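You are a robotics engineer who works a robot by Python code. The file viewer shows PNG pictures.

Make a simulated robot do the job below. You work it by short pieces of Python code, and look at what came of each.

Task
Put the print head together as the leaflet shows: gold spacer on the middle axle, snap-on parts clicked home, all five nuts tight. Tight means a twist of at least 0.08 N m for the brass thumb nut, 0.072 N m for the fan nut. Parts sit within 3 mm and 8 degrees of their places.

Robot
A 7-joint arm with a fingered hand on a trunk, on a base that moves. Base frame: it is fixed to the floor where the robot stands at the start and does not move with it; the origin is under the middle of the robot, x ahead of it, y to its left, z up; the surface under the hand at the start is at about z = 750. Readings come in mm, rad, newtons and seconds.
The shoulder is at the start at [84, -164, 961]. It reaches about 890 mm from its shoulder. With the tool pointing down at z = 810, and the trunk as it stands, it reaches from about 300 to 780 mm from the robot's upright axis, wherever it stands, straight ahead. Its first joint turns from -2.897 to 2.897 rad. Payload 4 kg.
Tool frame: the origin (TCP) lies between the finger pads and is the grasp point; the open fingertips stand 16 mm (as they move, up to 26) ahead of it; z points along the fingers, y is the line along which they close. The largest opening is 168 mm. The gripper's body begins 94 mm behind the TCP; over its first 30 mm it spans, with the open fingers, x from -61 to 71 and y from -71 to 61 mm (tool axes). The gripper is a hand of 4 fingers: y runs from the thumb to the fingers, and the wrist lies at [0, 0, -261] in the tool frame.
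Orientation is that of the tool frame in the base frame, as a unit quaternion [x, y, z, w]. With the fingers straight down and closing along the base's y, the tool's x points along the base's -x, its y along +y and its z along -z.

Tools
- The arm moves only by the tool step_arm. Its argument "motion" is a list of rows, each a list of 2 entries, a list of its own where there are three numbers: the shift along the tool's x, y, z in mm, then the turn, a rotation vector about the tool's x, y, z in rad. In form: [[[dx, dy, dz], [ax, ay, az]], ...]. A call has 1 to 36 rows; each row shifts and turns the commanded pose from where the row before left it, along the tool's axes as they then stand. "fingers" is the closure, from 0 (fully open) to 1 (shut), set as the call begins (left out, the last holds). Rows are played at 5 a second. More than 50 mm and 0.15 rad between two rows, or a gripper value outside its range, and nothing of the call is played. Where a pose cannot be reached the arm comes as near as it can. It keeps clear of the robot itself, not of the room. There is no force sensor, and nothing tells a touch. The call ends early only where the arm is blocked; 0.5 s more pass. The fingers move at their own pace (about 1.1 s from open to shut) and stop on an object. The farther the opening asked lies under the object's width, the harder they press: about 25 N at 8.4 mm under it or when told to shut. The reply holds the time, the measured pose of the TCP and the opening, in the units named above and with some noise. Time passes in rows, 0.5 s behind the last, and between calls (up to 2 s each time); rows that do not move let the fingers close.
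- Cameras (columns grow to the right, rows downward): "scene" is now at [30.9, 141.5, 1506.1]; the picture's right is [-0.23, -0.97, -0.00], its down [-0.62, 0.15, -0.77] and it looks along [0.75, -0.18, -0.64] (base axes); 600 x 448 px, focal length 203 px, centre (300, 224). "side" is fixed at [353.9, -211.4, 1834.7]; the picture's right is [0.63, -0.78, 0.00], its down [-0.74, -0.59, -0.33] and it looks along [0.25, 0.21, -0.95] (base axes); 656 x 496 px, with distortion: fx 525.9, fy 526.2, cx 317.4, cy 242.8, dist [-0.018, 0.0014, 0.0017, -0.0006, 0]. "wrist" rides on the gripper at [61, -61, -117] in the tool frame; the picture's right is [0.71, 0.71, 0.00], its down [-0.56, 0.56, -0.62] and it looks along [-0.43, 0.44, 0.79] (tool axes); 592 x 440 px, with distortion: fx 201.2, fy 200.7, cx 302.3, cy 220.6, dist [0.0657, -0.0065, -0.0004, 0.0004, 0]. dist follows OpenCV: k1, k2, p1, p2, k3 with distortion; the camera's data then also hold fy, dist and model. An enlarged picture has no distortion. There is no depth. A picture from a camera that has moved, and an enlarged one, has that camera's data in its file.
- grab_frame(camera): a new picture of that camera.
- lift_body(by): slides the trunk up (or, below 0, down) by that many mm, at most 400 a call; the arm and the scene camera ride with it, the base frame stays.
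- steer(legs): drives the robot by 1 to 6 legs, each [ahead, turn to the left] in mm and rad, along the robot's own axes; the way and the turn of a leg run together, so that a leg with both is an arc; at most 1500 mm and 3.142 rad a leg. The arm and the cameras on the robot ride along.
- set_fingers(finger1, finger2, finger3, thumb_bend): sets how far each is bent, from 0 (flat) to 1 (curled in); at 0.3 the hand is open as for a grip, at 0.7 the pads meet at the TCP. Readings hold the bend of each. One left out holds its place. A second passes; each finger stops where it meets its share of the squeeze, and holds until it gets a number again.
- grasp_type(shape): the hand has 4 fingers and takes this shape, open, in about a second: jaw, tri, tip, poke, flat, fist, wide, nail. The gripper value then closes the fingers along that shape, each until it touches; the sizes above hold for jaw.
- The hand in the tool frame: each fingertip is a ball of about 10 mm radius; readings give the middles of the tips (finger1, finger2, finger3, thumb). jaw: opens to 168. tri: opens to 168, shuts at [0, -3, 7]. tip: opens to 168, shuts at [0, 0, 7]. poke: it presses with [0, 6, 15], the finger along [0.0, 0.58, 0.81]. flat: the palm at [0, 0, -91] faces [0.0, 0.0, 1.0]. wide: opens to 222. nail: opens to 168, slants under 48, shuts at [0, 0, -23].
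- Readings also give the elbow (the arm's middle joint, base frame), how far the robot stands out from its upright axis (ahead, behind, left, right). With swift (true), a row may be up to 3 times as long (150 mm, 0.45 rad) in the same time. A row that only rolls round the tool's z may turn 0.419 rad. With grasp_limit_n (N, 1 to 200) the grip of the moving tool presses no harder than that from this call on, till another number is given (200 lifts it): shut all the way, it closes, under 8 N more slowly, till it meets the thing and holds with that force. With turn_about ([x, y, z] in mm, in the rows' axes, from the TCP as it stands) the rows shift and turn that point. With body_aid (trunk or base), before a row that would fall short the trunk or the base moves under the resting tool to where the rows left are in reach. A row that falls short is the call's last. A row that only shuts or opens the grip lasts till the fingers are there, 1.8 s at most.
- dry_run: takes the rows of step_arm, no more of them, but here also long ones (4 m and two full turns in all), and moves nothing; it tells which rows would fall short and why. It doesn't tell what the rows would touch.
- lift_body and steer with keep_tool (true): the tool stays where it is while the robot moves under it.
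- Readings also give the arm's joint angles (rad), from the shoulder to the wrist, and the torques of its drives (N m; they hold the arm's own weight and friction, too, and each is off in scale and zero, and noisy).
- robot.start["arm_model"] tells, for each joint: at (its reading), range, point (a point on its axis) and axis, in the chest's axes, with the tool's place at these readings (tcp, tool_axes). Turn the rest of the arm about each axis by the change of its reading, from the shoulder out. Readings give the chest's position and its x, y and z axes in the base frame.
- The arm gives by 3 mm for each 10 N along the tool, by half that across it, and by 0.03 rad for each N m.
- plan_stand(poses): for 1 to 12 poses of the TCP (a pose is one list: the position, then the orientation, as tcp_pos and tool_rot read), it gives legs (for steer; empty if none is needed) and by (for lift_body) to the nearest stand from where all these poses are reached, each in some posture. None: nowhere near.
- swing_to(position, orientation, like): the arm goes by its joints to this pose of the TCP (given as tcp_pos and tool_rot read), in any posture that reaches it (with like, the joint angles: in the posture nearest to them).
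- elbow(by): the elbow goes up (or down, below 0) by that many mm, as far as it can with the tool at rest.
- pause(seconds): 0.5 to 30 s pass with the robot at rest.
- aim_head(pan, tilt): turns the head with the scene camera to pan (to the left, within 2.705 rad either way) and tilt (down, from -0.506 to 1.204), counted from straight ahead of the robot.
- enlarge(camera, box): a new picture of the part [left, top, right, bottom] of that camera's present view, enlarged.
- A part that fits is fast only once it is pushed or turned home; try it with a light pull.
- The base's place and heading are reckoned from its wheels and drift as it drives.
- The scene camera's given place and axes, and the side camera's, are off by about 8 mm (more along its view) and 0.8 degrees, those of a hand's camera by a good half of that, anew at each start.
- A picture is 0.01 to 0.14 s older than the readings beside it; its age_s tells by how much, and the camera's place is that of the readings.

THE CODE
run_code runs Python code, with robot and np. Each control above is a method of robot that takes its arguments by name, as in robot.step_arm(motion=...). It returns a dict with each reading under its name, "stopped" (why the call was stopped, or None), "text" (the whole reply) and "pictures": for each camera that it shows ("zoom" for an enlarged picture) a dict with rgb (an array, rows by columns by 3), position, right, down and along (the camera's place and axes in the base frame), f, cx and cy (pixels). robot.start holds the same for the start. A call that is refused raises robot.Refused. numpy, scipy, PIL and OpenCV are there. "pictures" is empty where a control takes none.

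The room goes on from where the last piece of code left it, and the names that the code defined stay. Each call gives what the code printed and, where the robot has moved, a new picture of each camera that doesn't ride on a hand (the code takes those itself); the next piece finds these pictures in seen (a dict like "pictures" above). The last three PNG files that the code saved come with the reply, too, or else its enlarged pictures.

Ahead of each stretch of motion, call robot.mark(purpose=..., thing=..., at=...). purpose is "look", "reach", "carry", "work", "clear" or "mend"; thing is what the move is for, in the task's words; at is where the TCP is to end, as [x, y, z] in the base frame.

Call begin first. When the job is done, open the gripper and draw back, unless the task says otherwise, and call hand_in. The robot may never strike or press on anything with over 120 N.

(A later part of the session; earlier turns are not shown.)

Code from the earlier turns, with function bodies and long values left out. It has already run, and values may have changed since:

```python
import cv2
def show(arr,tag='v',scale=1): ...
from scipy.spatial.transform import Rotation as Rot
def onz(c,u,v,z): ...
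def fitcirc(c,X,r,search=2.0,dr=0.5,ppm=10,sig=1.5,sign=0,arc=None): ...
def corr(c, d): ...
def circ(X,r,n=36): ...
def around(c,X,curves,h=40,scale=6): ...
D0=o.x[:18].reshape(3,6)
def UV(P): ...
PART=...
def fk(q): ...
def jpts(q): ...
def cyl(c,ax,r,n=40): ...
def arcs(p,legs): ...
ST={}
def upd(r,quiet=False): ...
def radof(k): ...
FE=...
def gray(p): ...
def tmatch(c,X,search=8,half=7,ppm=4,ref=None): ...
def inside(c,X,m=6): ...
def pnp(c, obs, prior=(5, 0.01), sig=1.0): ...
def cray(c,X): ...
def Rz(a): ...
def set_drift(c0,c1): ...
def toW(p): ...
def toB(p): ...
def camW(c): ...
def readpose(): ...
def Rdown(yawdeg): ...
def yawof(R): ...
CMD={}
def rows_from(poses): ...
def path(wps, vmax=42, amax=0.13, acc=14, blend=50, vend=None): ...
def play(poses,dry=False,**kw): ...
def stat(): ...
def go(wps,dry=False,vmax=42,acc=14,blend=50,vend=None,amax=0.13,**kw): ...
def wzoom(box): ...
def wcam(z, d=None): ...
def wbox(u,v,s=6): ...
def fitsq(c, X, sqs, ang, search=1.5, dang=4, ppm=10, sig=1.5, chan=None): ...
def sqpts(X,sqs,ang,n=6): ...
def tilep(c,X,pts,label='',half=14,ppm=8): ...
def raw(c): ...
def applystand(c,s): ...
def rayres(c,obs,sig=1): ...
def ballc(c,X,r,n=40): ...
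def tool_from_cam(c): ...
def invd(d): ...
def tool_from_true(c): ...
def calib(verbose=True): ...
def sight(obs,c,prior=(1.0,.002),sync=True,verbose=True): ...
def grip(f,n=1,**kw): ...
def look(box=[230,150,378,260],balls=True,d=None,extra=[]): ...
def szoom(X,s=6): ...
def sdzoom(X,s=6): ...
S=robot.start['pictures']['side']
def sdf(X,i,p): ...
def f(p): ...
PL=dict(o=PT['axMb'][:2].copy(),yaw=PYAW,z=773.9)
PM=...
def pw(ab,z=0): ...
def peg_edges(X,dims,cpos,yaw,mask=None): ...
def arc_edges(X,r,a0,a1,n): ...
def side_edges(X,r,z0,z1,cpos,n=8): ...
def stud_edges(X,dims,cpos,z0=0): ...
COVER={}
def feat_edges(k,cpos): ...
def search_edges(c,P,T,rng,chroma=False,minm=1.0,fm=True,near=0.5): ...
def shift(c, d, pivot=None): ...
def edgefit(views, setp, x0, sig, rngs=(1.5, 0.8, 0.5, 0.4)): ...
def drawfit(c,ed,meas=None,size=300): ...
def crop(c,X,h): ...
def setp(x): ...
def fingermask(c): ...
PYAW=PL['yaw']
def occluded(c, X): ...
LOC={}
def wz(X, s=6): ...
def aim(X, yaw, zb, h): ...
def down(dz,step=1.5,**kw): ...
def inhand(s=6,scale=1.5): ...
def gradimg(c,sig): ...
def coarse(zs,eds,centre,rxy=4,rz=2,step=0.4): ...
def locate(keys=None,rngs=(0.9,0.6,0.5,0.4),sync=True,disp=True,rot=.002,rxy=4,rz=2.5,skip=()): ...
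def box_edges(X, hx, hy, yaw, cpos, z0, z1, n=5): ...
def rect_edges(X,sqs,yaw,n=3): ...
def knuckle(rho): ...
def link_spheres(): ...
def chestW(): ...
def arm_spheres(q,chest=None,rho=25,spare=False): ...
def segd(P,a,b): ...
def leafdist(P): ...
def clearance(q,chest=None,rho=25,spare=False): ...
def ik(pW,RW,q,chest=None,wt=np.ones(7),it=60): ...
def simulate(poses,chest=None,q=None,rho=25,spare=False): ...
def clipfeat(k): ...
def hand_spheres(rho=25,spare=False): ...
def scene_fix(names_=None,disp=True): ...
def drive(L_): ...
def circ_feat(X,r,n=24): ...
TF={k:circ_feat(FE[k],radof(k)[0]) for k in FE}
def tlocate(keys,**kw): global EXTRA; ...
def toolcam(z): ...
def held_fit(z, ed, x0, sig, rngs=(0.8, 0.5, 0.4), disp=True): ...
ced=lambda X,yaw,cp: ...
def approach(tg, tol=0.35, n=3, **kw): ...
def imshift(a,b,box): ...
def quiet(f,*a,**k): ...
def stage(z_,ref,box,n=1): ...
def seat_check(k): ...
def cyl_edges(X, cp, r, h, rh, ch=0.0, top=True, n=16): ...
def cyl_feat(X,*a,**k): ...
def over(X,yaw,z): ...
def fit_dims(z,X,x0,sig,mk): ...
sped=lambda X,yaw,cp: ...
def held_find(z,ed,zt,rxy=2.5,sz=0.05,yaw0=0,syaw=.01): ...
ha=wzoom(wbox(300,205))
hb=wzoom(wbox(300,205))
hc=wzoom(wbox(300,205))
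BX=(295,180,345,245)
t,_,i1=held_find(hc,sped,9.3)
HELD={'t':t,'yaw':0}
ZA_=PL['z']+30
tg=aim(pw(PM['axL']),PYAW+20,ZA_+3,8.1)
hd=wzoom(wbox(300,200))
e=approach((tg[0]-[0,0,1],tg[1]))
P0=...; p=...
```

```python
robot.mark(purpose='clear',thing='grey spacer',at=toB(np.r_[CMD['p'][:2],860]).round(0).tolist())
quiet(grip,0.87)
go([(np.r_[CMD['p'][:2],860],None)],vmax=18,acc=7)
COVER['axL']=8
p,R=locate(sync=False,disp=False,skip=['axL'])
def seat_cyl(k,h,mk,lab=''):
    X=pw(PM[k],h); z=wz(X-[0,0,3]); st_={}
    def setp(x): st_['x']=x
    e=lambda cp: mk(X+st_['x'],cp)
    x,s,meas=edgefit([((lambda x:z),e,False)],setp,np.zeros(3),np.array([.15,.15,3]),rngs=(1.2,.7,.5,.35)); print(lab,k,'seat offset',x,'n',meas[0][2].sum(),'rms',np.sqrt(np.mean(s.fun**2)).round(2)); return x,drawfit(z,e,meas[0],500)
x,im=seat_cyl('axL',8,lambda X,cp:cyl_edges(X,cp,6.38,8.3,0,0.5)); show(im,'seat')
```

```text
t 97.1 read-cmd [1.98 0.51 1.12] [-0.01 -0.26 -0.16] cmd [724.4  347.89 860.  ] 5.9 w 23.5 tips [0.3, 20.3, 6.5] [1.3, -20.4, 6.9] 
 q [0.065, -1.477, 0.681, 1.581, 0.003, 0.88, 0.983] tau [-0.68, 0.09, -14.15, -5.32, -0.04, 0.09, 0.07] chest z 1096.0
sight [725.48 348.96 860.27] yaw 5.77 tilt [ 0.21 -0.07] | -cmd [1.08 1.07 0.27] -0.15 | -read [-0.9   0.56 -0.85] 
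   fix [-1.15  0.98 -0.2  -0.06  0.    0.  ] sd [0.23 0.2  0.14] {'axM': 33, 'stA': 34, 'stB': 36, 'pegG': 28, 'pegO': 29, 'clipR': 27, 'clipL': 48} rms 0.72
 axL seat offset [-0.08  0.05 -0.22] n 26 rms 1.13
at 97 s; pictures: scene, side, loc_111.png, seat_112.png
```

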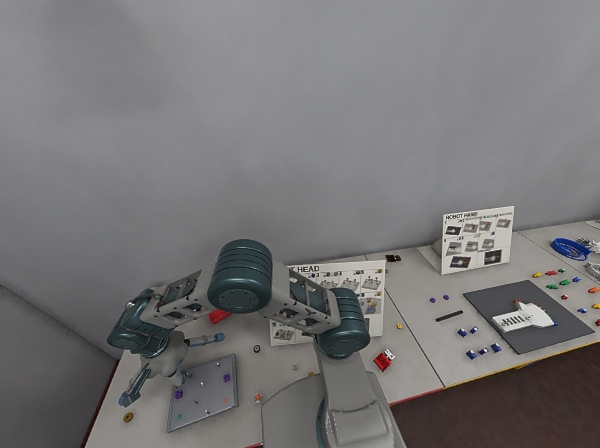

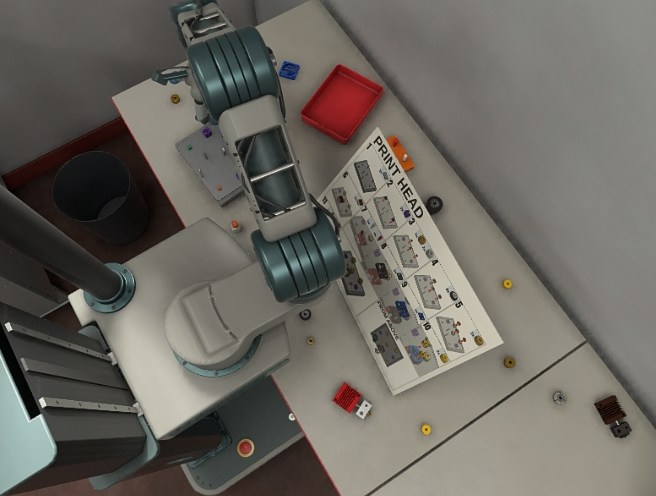

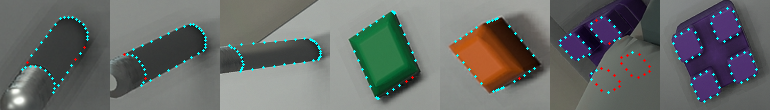

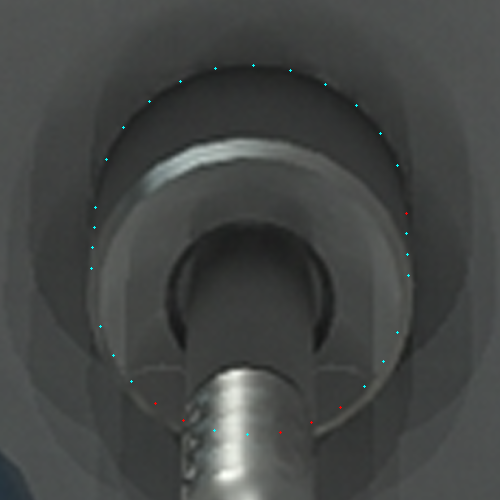

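```python
CMD['p']=p.copy()
for k in ('spacer1',): FE.pop(k); TF.pop(k)
s2=PART['spacer2']
robot.mark(purpose='reach',thing='second grey spacer',at=toB(s2+[0,0,10]).round(0).tolist())
drive(-140)
scene_fix([k for k in FE if k not in('fanA','fanB','fanC','fanD')])
tg=over(s2,-19,766)
wp=[(np.r_[tg[0][:2],850],-19),(np.r_[tg[0][:2],785],-19)]
simulate(path(wp+[tg]),spare=True); go(wp,dry=True)
```

```text
base [175.8, 89.9, -0.333] [137.87 140.57]
t 98.5 read-cmd [ 0.9  -0.56  0.85] [-0.02 -0.1  -0.16] cmd [591.21 393.17 859.09] 5.8 w 23.5 tips [0.3, 20.3, 6.5] [1.3, -20.4, 6.9] 
 q [0.065, -1.477, 0.681, 1.581, 0.005, 0.88, 0.983] tau [-0.33, -0.2, -13.92, -5.33, -0.13, 0.09, 0.05] chest z 1096.1
{'fannut1': 0.01, 'hotH': 0.06, 'hotT': 0.07}
drift change [-0.41 -0.52  0.  ] -0.007579541399016048
sim: end q [ 0.79 -1.56  0.6   2.24  0.    0.3   0.77] err 0.0 min clearance (arm-leaf, arm-wall, hand-leaf, hand-wall) [112. 373.  13. 364.] at end [112. 373.  13. 364.]
every row is in reach
fingertips at the last pose, as now bent (base frame): [[615.0, 166.0, 801.0], [594.0, 42.0, 782.0], [534.0, -68.0, 800.0], [555.0, 56.0, 781.0]]
at 98 s; pictures: scene, side, sf_113.png
```

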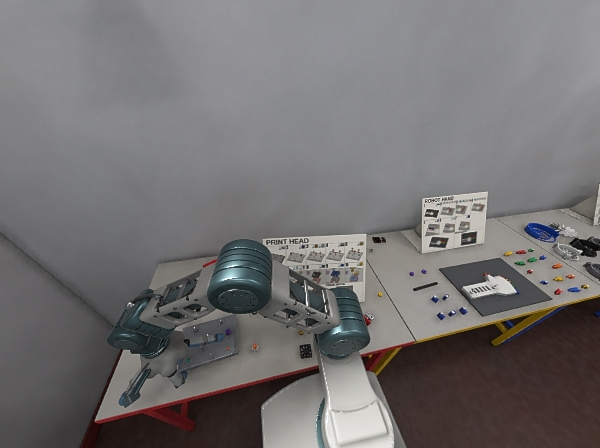

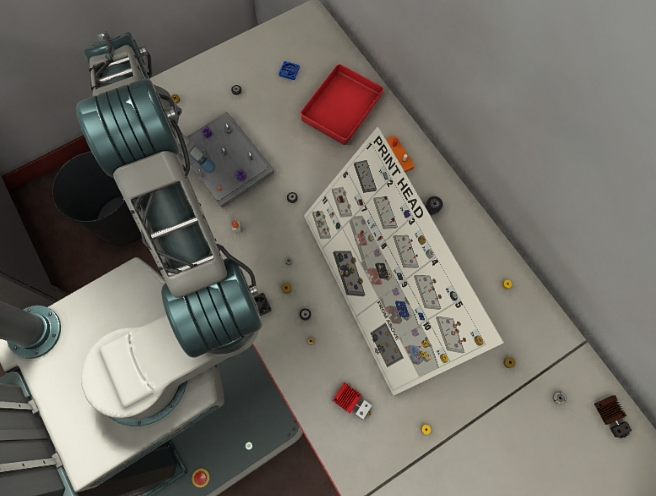

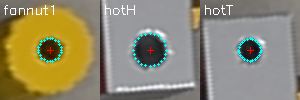

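```python
go(wp,blend=40,vend=4,fingers=0.88)
TF['brass2']=circ_feat(FE['brass2'],2.9); TF['wheel3']=circ_feat(FE['wheel3'],7.65); TF['wheel2']=circ_feat(FE['wheel2'],7.65); TF['wheel1']=circ_feat(FE['wheel1'],7.65)
w=robot.grab_frame(camera='wrist')['pictures']['wrist']; show(w['rgb'],'w',1.5)
p,R=tlocate(['spacer2','fanA','fanD','fanB','fanC'],sync=False); print(p-tg[0])
```

```text
t 101.4 read-cmd [ 0.56 -1.96  2.51] [ 0.15  0.06 -0.05] cmd [575.24  46.01 785.  ] -19.0 w 19.7 tips [0.0, 19.7, 6.4] [0.2, -19.9, 7.6] 
 q [0.754, -1.51, 0.506, 2.286, -0.002, 0.347, 0.763] tau [-0.13, -0.49, -10.22, -2.41, 0.07, -0.02, 0.06] chest z 1094.5
sight [575.14  44.89 786.06] yaw -18.88 tilt [-0.08  0.04] | -cmd [-0.1  -1.12  1.06] 0.12 | -read [-0.66  0.84 -1.45] 
   fix [-0.64  0.7  -0.91 -0.07  0.02  0.14] sd [0.33 0.34 0.2 ] {'spacer2': 41, 'fanA': 24, 'fanD': 24, 'fanB': 24, 'fanC': 24} rms 0.77
[-0.1  -1.12 20.06]
at 101 s; pictures: scene, side, w_114.png, loc_115.png
```

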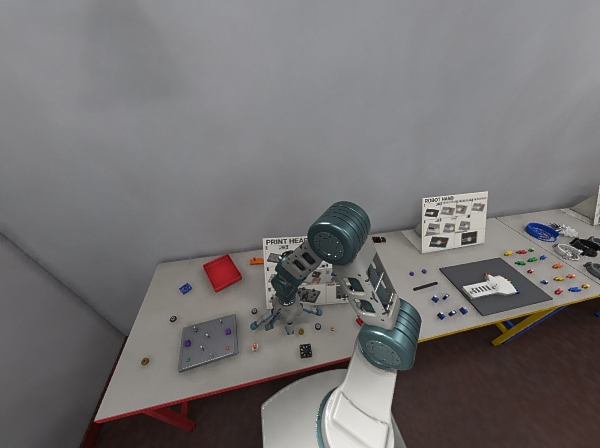

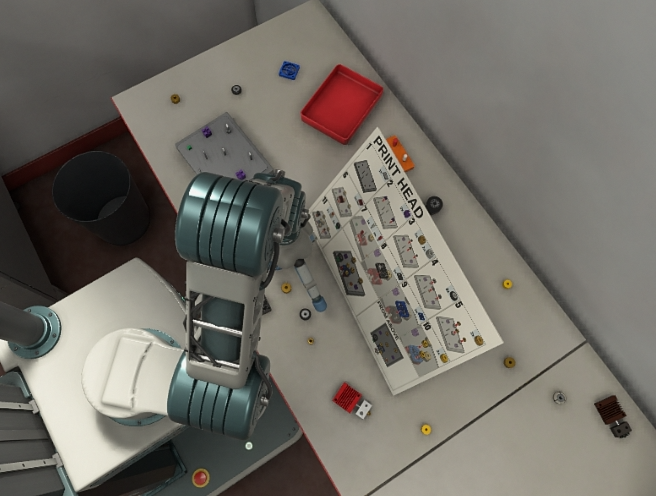

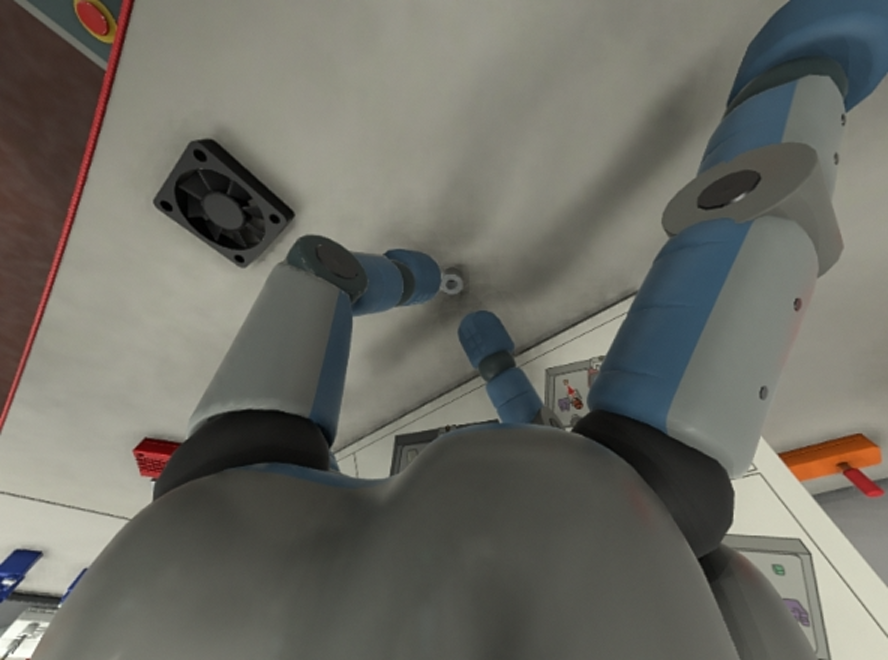

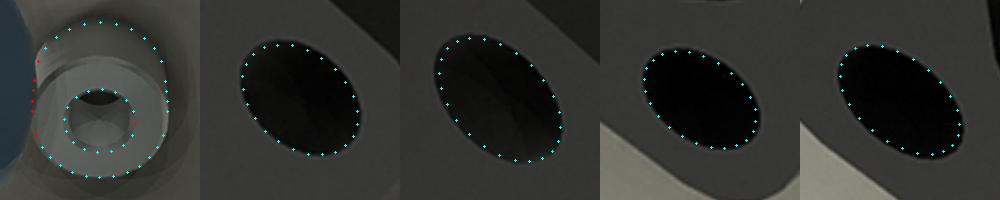

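```python
GC=np.array([0.1,-0.4,0])
def pick_low(X,yaw,keys,zc=763.8,force=3,nrows=6,zpre=769):
    tg=over(X,yaw,zpre); CMD['p']=0.7*LOC['p']+0.3*CMD['p']
    go([(np.r_[tg[0][:2],(CMD['p'][2]+zpre)/2],yaw),tg],vmax=7,acc=5,blend=4,vend=3)
    p,R=tlocate(keys,sync=False,disp=False); print('off',p-tg[0])
    assert LOC['rms']<1.1 and np.hypot(*(p-tg[0])[:2])<2.5
    CMD['p']=p.copy(); play([(np.r_[tg[0][:2],z_],CMD['R']) for z_ in (zpre-1.2,(zpre+zc)/2-.5,zc)]); stat()
    grip(1.0,n=nrows,grasp_limit_n=force)
    p,R=tlocate(keys[1:],sync=False,disp=False) if len(keys)>1 else (None,None)
    return wzoom(wbox(300,205))
def lift_test(dzs=(1.5,3,4.5,7,10)):
    P0=CMD['p'].copy(); play([(P0+[0,0,dz],CMD['R']) for dz in dzs]); stat(); print(ST['fingertips'],ST['bend']); return wzoom(wbox(300,205))
ha=pick_low(s2,-19,['spacer2','fanA','fanD','fanB','fanC']); zg=LOC['p'][2]
robot.mark(purpose='carry',thing='second grey spacer',at=toB(pw(PM['axR'],18)).round(0).tolist())
hb=lift_test(); show(np.hstack([ha['rgb'],hb['rgb']]),'hand',1.5); print(imshift(ha,hb,BX))
```

```text
t 102.6 read-cmd [-1.02 -0.14  2.61] [ 0.21 -0.04 -0.05] cmd [575.02  46.29 769.  ] -19.0 w 19.7 tips [0.0, 19.7, 6.4] [0.2, -19.9, 7.6] 
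 q [0.787, -1.55, 0.576, 2.253, 0.0, 0.311, 0.77] tau [-0.14, -0.24, -10.53, -2.38, -0.12, -0.1, -0.02] chest z 1094.8
sight [573.84  46.32 770.72] yaw -18.85 tilt [-0.01 -0.  ] | -cmd [-1.19  0.02  1.72] 0.15 | -read [-0.16  0.16 -0.89] 
   fix [-0.12  0.07 -0.05 -0.08  0.08  0.1 ] sd [0.4  0.32 0.21] {'spacer2': 45, 'fanA': 24, 'fanD': 24, 'fanB': 24, 'fanC': 24} rms 0.82
off [-1.19  0.02  1.72]
t 103.4 read-cmd [ 0.98 -1.03  2.71] [ 0.12 -0.1  -0.05] cmd [575.02  46.29 763.8 ] -19.0 w 20.3 tips [0.2, 19.0, 7.1] [0.2, -19.9, 7.6] 
 q [0.782, -1.543, 0.597, 2.243, 0.0, 0.298, 0.766] tau [-0.91, 0.29, -8.41, -2.15, -0.17, -0.1, -0.01] chest z 1095.0
t 104.9 read-cmd [ 1.18 -0.63  2.61] [ 0.21 -0.04 -0.05] cmd [575.02  46.29 763.8 ] -19.0 w 8.3 tips [0.6, 12.9, 6.2] [0.8, -13.4, 7.0] 
 q [0.782, -1.541, 0.597, 2.243, -0.002, 0.3, 0.766] tau [-0.2, 0.02, -8.68, -1.87, 0.07, -0.14, 0.02] chest z 1094.8
 tips [[113.4, 0.2, -4.6], [0.6, 12.9, 6.2], [-112.7, -0.8, -4.7], [0.8, -13.4, 7.0]] bend [0.14, 0.68, 0.14, 0.68]
sight [576.14  46.09 765.79] yaw -19.06 tilt [0.11 0.06] | -cmd [ 1.12 -0.2   1.99] -0.06 | -read [-0.06  0.43 -0.61] 
   fix [-0.6   0.74  0.82  0.01  0.01  0.03] sd [0.28 0.27 0.35] {'fanA': 24, 'fanD': 24, 'fanB': 24, 'fanC': 24} rms 0.67
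t 106.2 read-cmd [ 2.08 -0.94 -0.19] [ 0.21 -0.04 -0.05] cmd [575.02  46.29 773.8 ] -19.0 w 7.3 tips [-0.3, 13.7, 6.8] [0.8, -13.4, 7.0] 
 q [0.782, -1.543, 0.571, 2.251, 0.0, 0.319, 0.766] tau [-0.73, 0.15, -10.55, -2.98, -0.05, 0.06, 0.03] chest z 1094.7
[[111.5, 0.0, -3.6], [-0.3, 13.7, 6.8], [-111.2, 0.2, -2.7], [0.8, -13.4, 7.0]] [0.16, 0.68, 0.15, 0.68]
(array([ 0.21, -3.36], dtype=float32), 0.9652084112167358)
at 106 s; pictures: scene, side, loc_116.png, loc_117.png, hand_118.png
```

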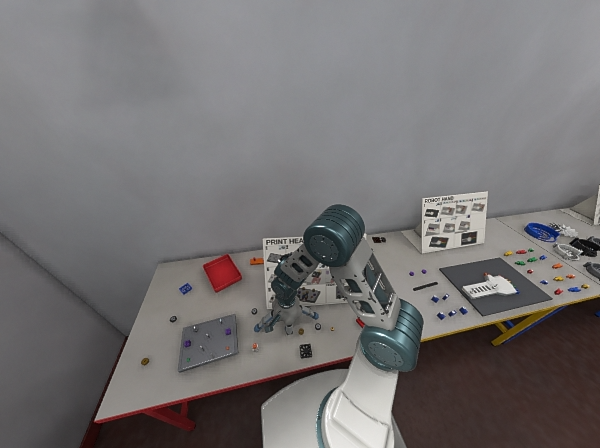

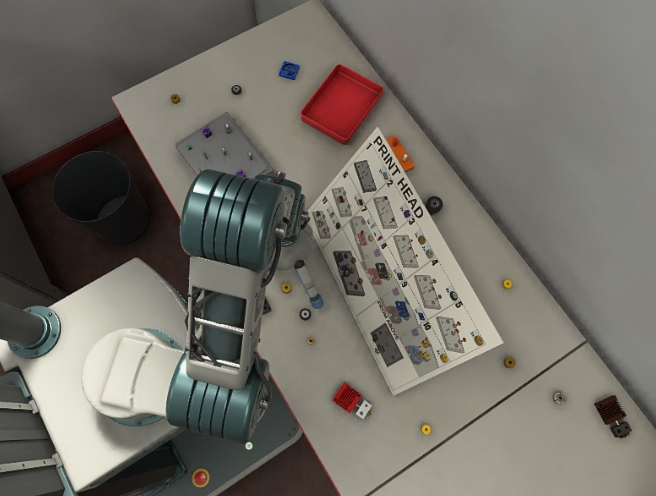

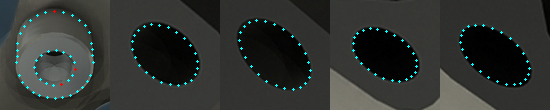

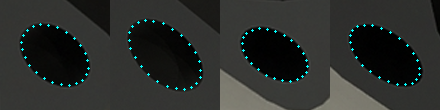

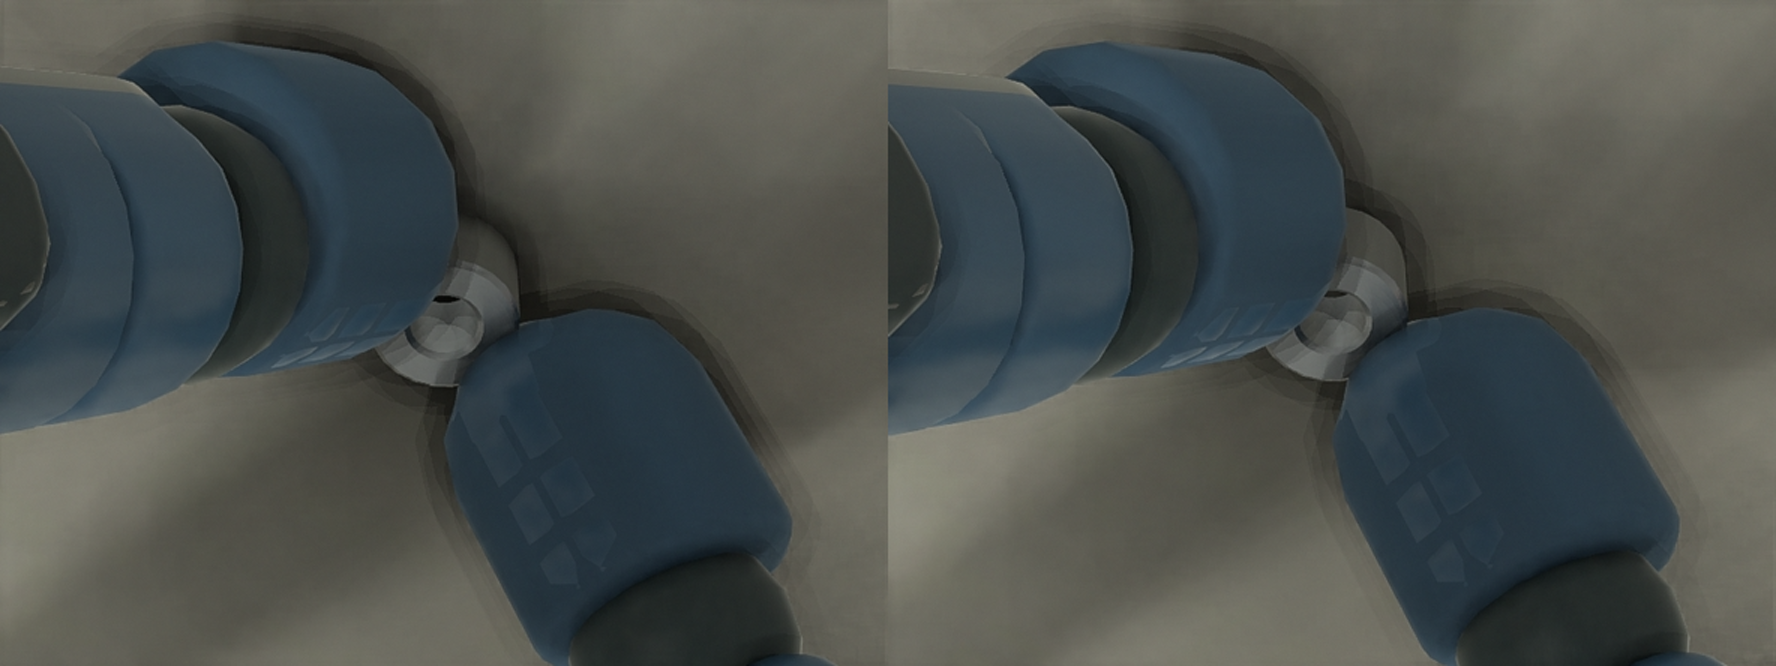

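```python
hc=lift_test((2,4,7,10,14)); d,mx=imshift(hb,hc,BX); print(d)
t,_,i1=held_find(hc,sped,zg-756.8+0.6)
if abs(d[1])<0.7:
    HELD={'t':t,'yaw':0}; FE.pop('spacer2'); TF.pop('spacer2')
    tg=aim(pw(PM['axR']),PYAW-20,ZA_+2,8.1); print(tg)
    wp=[(np.r_[CMD['p'][:2],848],None),(np.r_[tg[0][:2],848],tg[1]),(tg[0]+[0,0,5],tg[1])]
    simulate(path(wp),spare=True,rho=14)
    go(wp,vmax=28,acc=7,blend=25,vend=3); print(ST['fingertips'])
    p,R=locate(sync=False,disp=False); print('off',p-tg[0])
    hd=wzoom(wbox(300,205)); print(imshift(hc,hd,BX)); show(np.hstack([hc['rgb'],hd['rgb']]),'hand',1.4)
```

```text
t 107.6 read-cmd [ 1.68 -1.75 -0.59] [ 0.21 -0.04 -0.05] cmd [575.02  46.29 787.8 ] -19.0 w 7.3 tips [-0.3, 13.7, 6.8] [0.8, -13.4, 7.0] 
 q [0.782, -1.541, 0.52, 2.262, 0.0, 0.36, 0.766] tau [-0.71, -0.34, -10.3, -2.67, -0.01, 0.02, 0.06] chest z 1094.7
[[111.5, 0.0, -3.6], [-0.3, 13.7, 6.8], [-111.2, 0.2, -2.7], [0.8, -13.4, 7.0]] [0.16, 0.68, 0.15, 0.68]
[0.12 0.13]
held (tool frame) [-0.55 -0.6   9.59] yaw 0.0 n 21 rms 0.78
(array([703.14, 260.66, 823.5 ]), np.float64(-34.07944973688354))
sim: end q [ 0.25 -1.28  0.74  1.6   0.    0.8   1.3 ] err 0.0 min clearance (arm-leaf, arm-wall, hand-leaf, hand-wall) [130. 315.  37. 324.] at end [179. 315.  96. 324.]
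t 111.1 read-cmd [ 1.67  1.41 -0.46] [ 0.26  0.1  -0.15] cmd [703.14 260.66 828.5 ] -34.1 w 0.0 tips [-0.3, 8.5, 6.4] [-0.4, -8.1, 7.0] 
 q [0.243, -1.272, 0.759, 1.6, -0.002, 0.78, 1.306] tau [-0.17, -0.06, -14.62, -4.58, 0.01, -0.08, 0.01] chest z 1103.2
[[111.2, 0.5, -2.9], [-0.3, 8.5, 6.4], [-113.4, 0.1, -3.9], [-0.4, -8.1, 7.0]]
sight [703.36 262.07 828.07] yaw -34.4 tilt [0.05 0.17] | -cmd [ 0.22  1.41 -0.43] -0.32 | -read [-1.45 -0.    0.03] 
   fix [ 0.01 -0.43 -0.52  0.11 -0.05  0.05] sd [0.18 0.19 0.12] {'axM': 34, 'axL': 22, 'axR': 14, 'stA': 35, 'stB': 35, 'pegO': 27, 'clipR': 7} rms 0.6
off [0.22 1.41 4.57]
(array([-14.63,   6.21], dtype=float32), 0.6797725558280945)
at 111 s; pictures: scene, side, loc_119.png, hand_120.png
```

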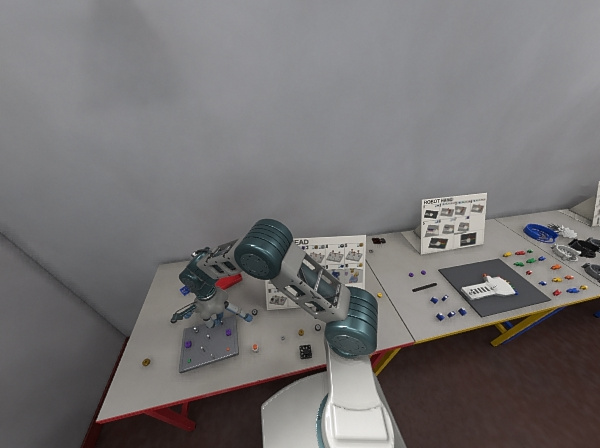

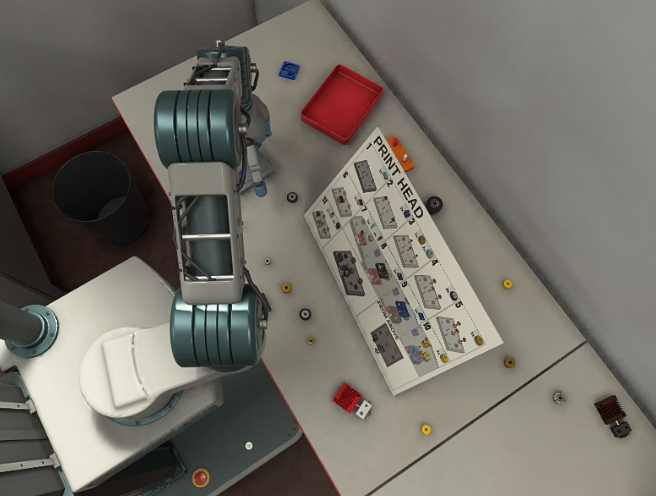

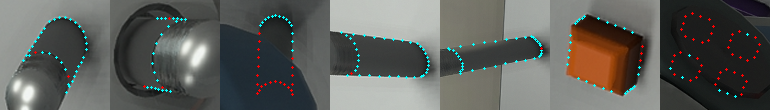

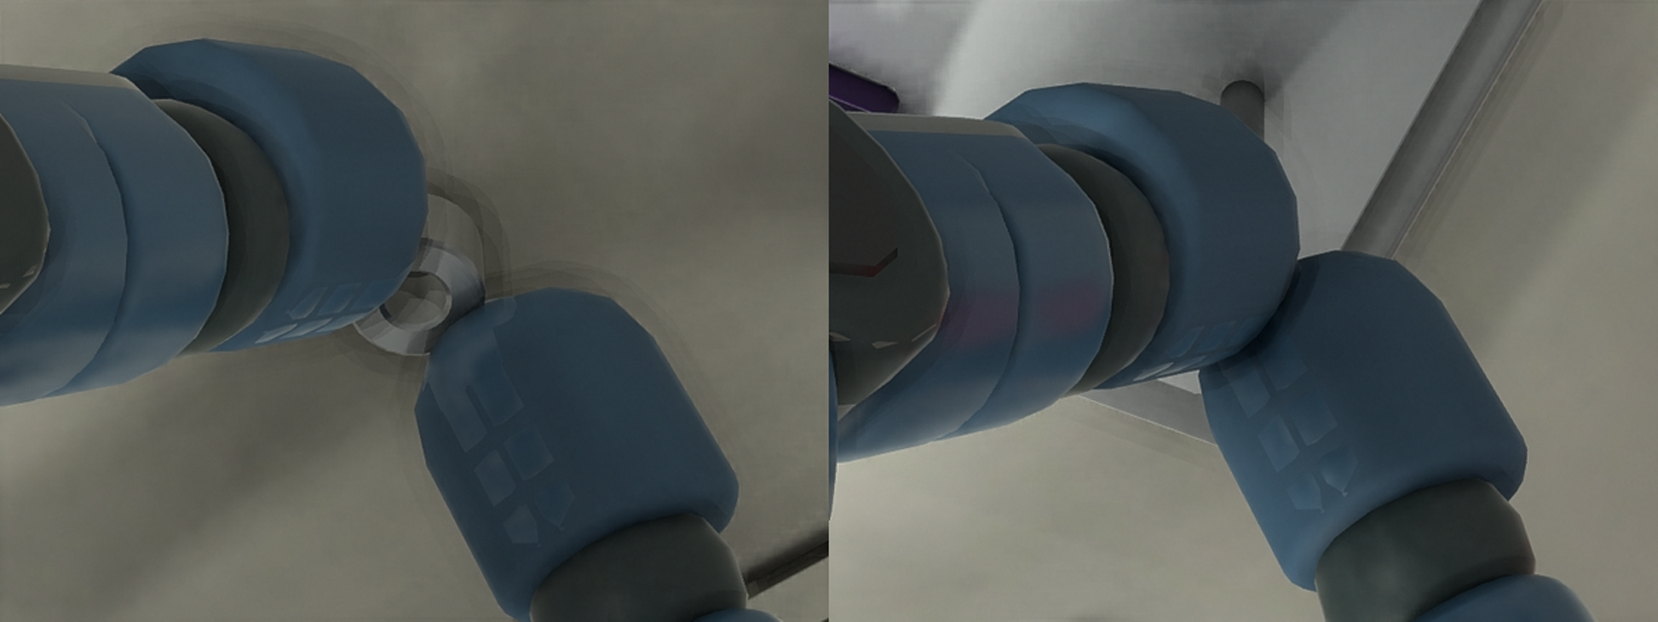

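```python
c_=corr(S,D0[0]); X=onz(c_,267.5,262,756.8); print(X,UV(X))
zd=sdzoom(X); zs_=szoom(X)
X1,r1,_=fitcirc(zd,X,3.2,search=2,dr=.3,sign=1); print(X1,r1)
show(np.hstack([around(zd,X1,[circ(X1,6.05)],40,6),around(zs_,X1,[circ(X1,6.05)],20,12)]),'lost')
```

```text
[544.98  80.05 756.8 ] [487.51 256.42]
[546.2   81.76 756.8 ] 3.3384424051035344
at 111 s; pictures: lost_121.png
```

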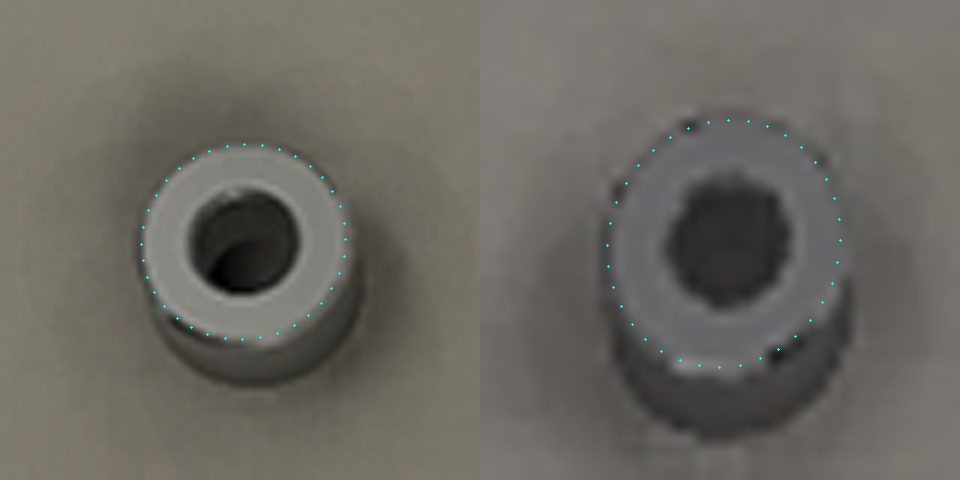

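```python
s2=X1.copy(); FE['spacer2']=s2; TF['spacer2']=cyl_feat(s2,6.38,8.2,3.35,0.5)
CMD['p']=p.copy()
robot.mark(purpose='mend',thing='second grey spacer',at=toB(s2+[0,0,10]).round(0).tolist())
go([(np.r_[CMD['p'][:2],852],None)],vmax=14,acc=8)
r=upd(robot.grasp_type(shape='jaw'))
tg=over(s2,-19,766)
wp=[(np.r_[tg[0][:2],852],-19),(np.r_[tg[0][:2],790],-19)]
simulate(path(wp+[tg]),rho=30)
go(wp,blend=30,vend=4,vmax=34,fingers=0.88); print(ST['fingertips'])
p,R=tlocate(['spacer2','fanA','fanD','fanB','fanC'],sync=False); print(p-tg[0]); show(LOC['w']['rgb'],'w',1.5)
```

```text
t 112.2 read-cmd [ 1.45 -1.92  1.44] [ 0.26  0.1  -0.15] cmd [703.36 262.07 852.  ] -34.1 w 0.0 tips [-0.3, 8.5, 6.4] [-0.4, -8.1, 7.0] 
 q [0.243, -1.269, 0.702, 1.606, -0.003, 0.833, 1.302] tau [-0.51, -0.08, -14.09, -4.97, 0.01, 0.04, 0.0] chest z 1103.2
sim: end q [ 0.73 -1.64  0.6   2.31  0.    0.23  0.92] err 0.0 min clearance (arm-leaf, arm-wall, hand-leaf, hand-wall) [144. 321.  47. 318.] at end [144. 407.  47. 399.]
t 115.9 read-cmd [0.3  0.46 0.54] [-0.07 -0.24 -0.21] cmd [546.55  81.54 790.  ] -19.0 w 19.0 tips [1.2, 18.8, 7.1] [0.8, -19.2, 7.0] 
 q [0.707, -1.63, 0.49, 2.347, 0.003, 0.302, 0.929] tau [-0.06, -0.39, -9.89, -2.24, 0.04, 0.02, 0.06] chest z 1100.1
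[[19.9, 0.2, 6.5], [1.2, 18.8, 7.1], [-19.2, -1.0, 6.9], [0.8, -19.2, 7.0]]
sight [546.66  81.3  789.88] yaw -18.94 tilt [-0.13 -0.06] | -cmd [ 0.11 -0.24 -0.12] 0.06 | -read [-0.19 -0.71 -0.66] 
   fix [1.23 0.38 0.36 0.05 0.43 0.17] sd [0.95 0.4  0.34] {'spacer2': 26, 'fanA': 0, 'fanD': 24, 'fanB': 0, 'fanC': 24} rms 0.73
[ 0.11 -0.24 23.88]
at 116 s; pictures: scene, side, loc_122.png, w_123.png
```

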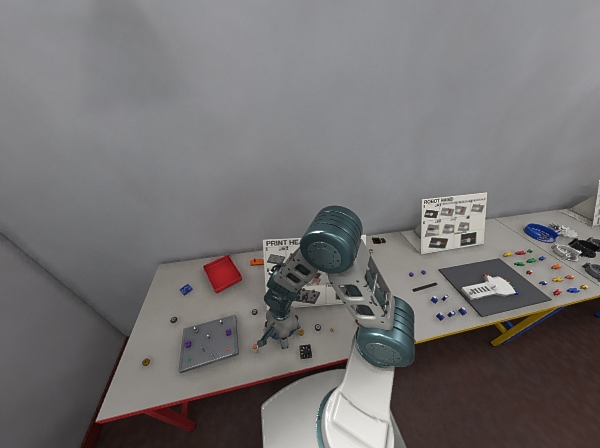

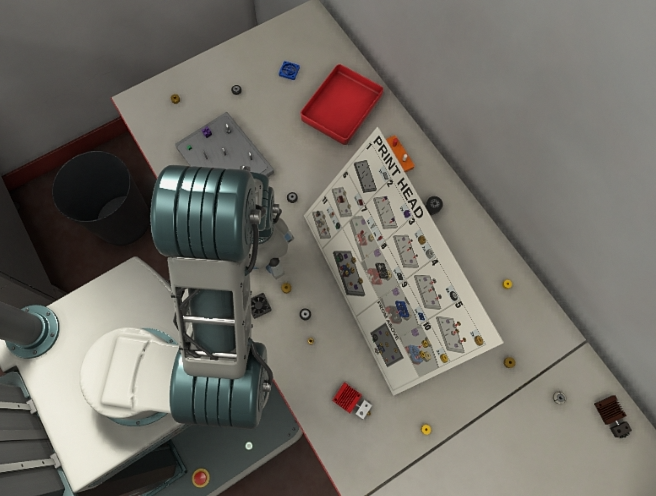

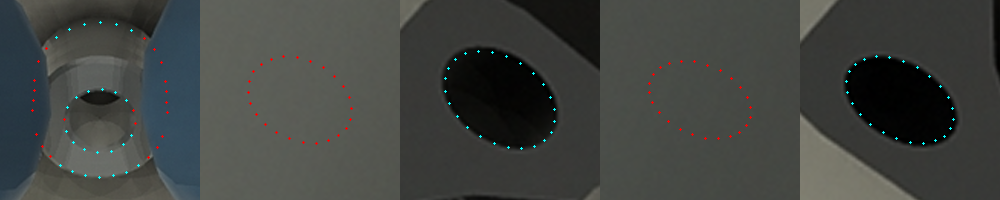

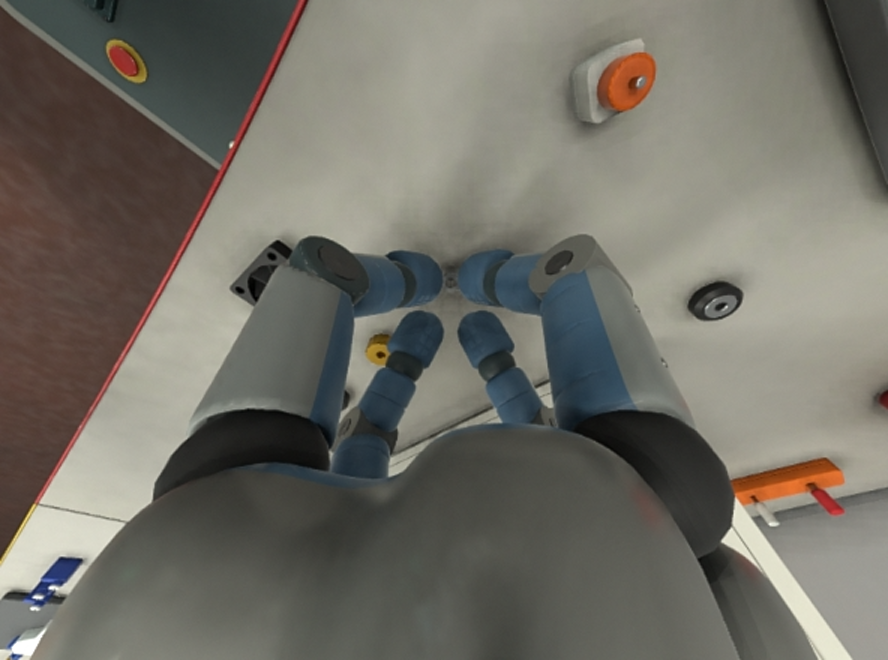

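```python
def descend_low(X,yaw,keys,zc=765.0,zpre=769):
    tg=over(X,yaw,zpre); CMD['p']=0.7*LOC['p']+0.3*CMD['p']
    go([(np.r_[tg[0][:2],(CMD['p'][2]+zpre)/2],yaw),tg],vmax=7,acc=5,blend=4,vend=3)
    p,R=tlocate(keys,sync=False,disp=False); print('off',p-tg[0])
    assert LOC['rms']<1.1 and np.hypot(*(p-tg[0])[:2])<2.5
    CMD['p']=np.r_[0.8*p[:2]+0.2*CMD['p'][:2],p[2]]; play([(np.r_[tg[0][:2],z_],CMD['R']) for z_ in (zpre-1.5,(zpre+zc)/2-.8,zc)]); stat()
    p,R=tlocate(keys,sync=False,disp=False); print('off',p-tg[0])
K=['spacer2','fanD','fanC','wheel2']
descend_low(s2,-19,K)
h0=wzoom(wbox(300,205))
grip(0.957,n=5,grasp_limit_n=2)
ha=wzoom(wbox(300,205)); p,R=tlocate(K[1:],sync=False,disp=False); zg=p[2]
show(np.hstack([h0['rgb'],ha['rgb']]),'hand',1.5)
```

```text
t 117.1 read-cmd [-0.69 -0.62  0.94] [-0.07 -0.24 -0.21] cmd [546.55  81.54 769.  ] -19.0 w 19.8 tips [0.2, 20.2, 7.3] [0.6, -19.6, 6.8] 
 q [0.702, -1.627, 0.569, 2.339, 0.003, 0.232, 0.932] tau [-0.39, -0.39, -10.36, -1.96, 0.01, -0.03, 0.06] chest z 1100.1
sight [545.49  80.8  769.61] yaw -19.16 tilt [-0.08 -0.02] | -cmd [-1.06 -0.74  0.61] -0.16 | -read [-0.37 -0.12 -0.32] 
   fix [ 0.83  0.42 -1.08  0.06  0.3  -0.06] sd [0.23 0.33 0.25] {'spacer2': 26, 'fanD': 24, 'fanC': 24, 'wheel2': 24} rms 0.9
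off [-1.06 -0.74  0.61]
t 117.8 read-cmd [ 2.31 -0.61  1.44] [ 0.   -0.33 -0.21] cmd [546.55  81.54 765.  ] -19.0 w 20.0 tips [-0.8, 19.2, 6.9] [0.6, -19.6, 6.8] 
 q [0.698, -1.62, 0.586, 2.33, 0.003, 0.225, 0.929] tau [-0.66, 0.11, -8.3, -1.85, -0.1, -0.2, -0.02] chest z 1100.3
sight [547.45  80.88 766.21] yaw -19.15 tilt [ 0.04 -0.  ] | -cmd [ 0.9  -0.66  1.21] -0.15 | -read [-1.4  -0.05 -0.22] 
   fix [ 0.23 -0.35  0.38 -0.    0.13 -0.09] sd [0.2  0.24 0.19] {'spacer2': 30, 'fanD': 24, 'fanC': 24, 'wheel2': 23} rms 0.89
off [ 0.9  -0.66 -2.79]
t 119.0 read-cmd [ 0.71 -1.21  2.53] [-0.07 -0.24 -0.21] cmd [546.55  81.54 765.  ] -19.0 w 12.1 tips [-0.3, 13.4, 6.1] [-0.3, -13.9, 7.0] 
 q [0.698, -1.62, 0.588, 2.328, 0.002, 0.223, 0.927] tau [-0.25, -0.08, -9.19, -1.9, 0.1, -0.07, 0.02] chest z 1100.1
 tips [[14.2, 0.0, 5.7], [-0.3, 13.4, 6.1], [-14.0, 0.7, 5.6], [-0.3, -13.9, 7.0]] bend [0.68, 0.68, 0.68, 0.67]
sight [547.18  81.02 765.38] yaw -19.06 tilt [ 0.09 -0.01] | -cmd [ 0.63 -0.52  0.38] -0.06 | -read [-0.08  0.69 -2.15] 
   fix [-0.27 -0.45  0.3   0.02  0.03 -0.  ] sd [0.36 0.26 0.21] {'fanD': 24, 'fanC': 24, 'wheel2': 24} rms 0.64
at 119 s; pictures: scene, side, loc_125.png, loc_126.png, hand_127.png
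```

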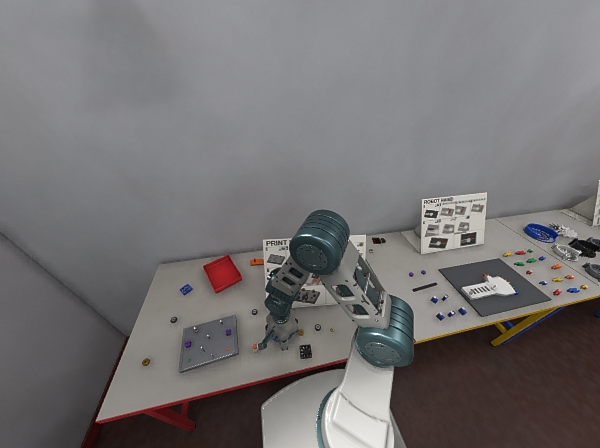

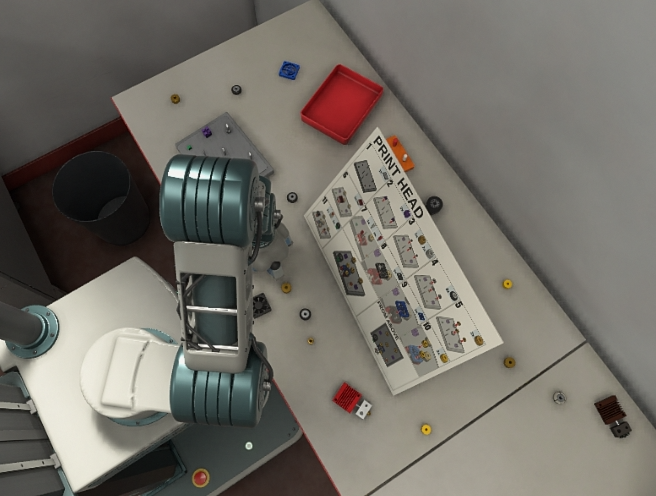

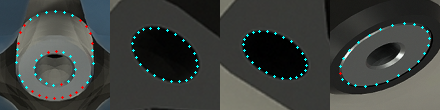

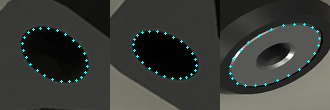

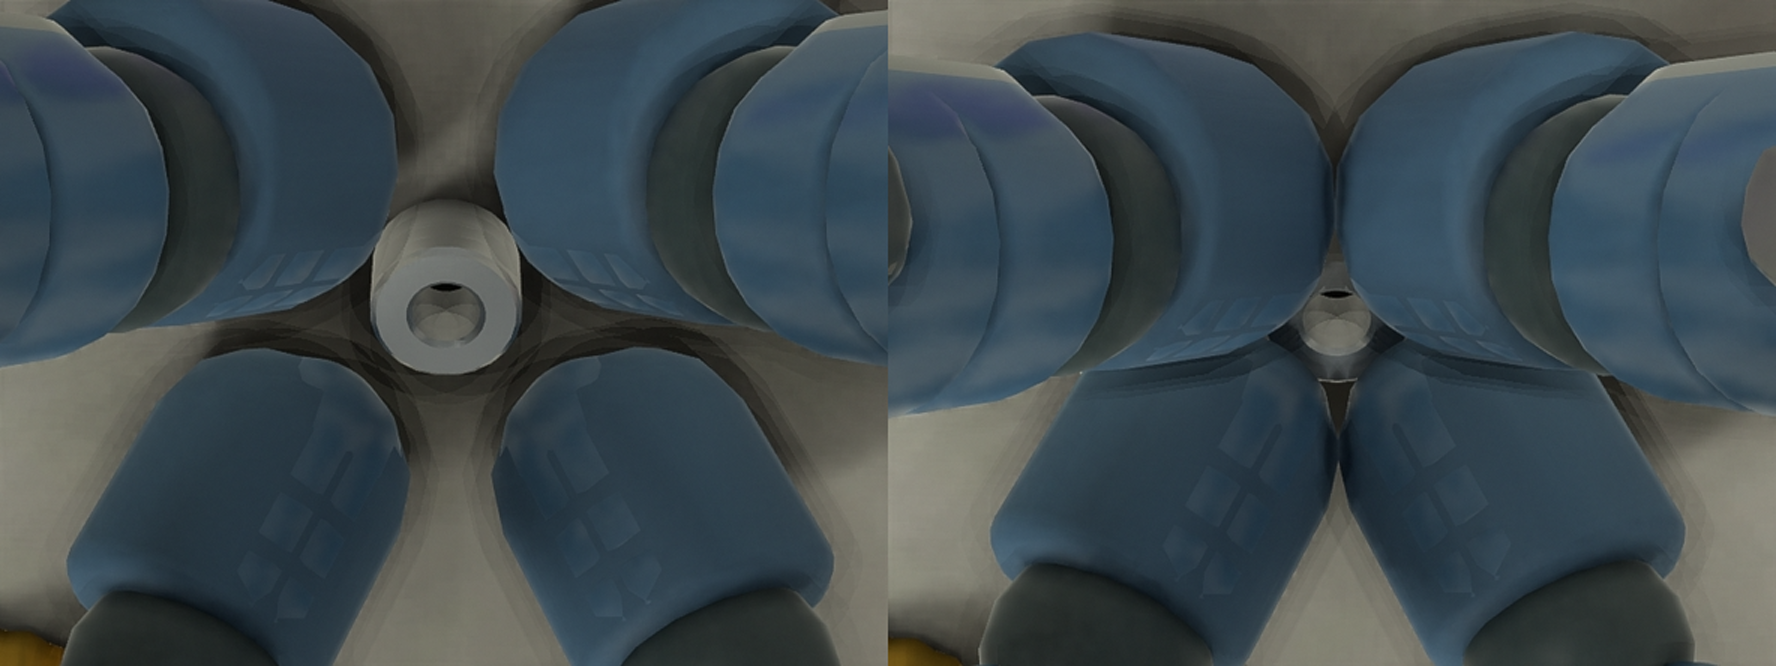

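```python
robot.mark(purpose='carry',thing='second grey spacer',at=toB(pw(PM['axR'],18)).round(0).tolist())
BX4=(281,186,318,242)
hb=lift_test(); print(imshift(ha,hb,BX4)); show(np.hstack([ha['rgb'],hb['rgb']]),'hand',1.5)
```

```text
t 120.5 read-cmd [ 0.5   0.08 -1.56] [-0.07 -0.24 -0.21] cmd [546.55  81.54 775.  ] -19.0 w 8.8 tips [0.4, 12.1, 6.4] [-0.4, -13.6, 6.1] 
 q [0.696, -1.621, 0.557, 2.339, 0.003, 0.244, 0.932] tau [-0.72, -0.36, -10.14, -2.0, -0.03, 0.07, 0.07] chest z 1100.1
[[13.7, 0.2, 5.4], [0.4, 12.1, 6.4], [-12.7, -0.1, 5.8], [-0.4, -13.6, 6.1]] [0.69, 0.69, 0.69, 0.68]
(array([ -6.49, -13.91], dtype=float32), 0.4814070463180542)
at 121 s; pictures: scene, side, hand_128.png
```

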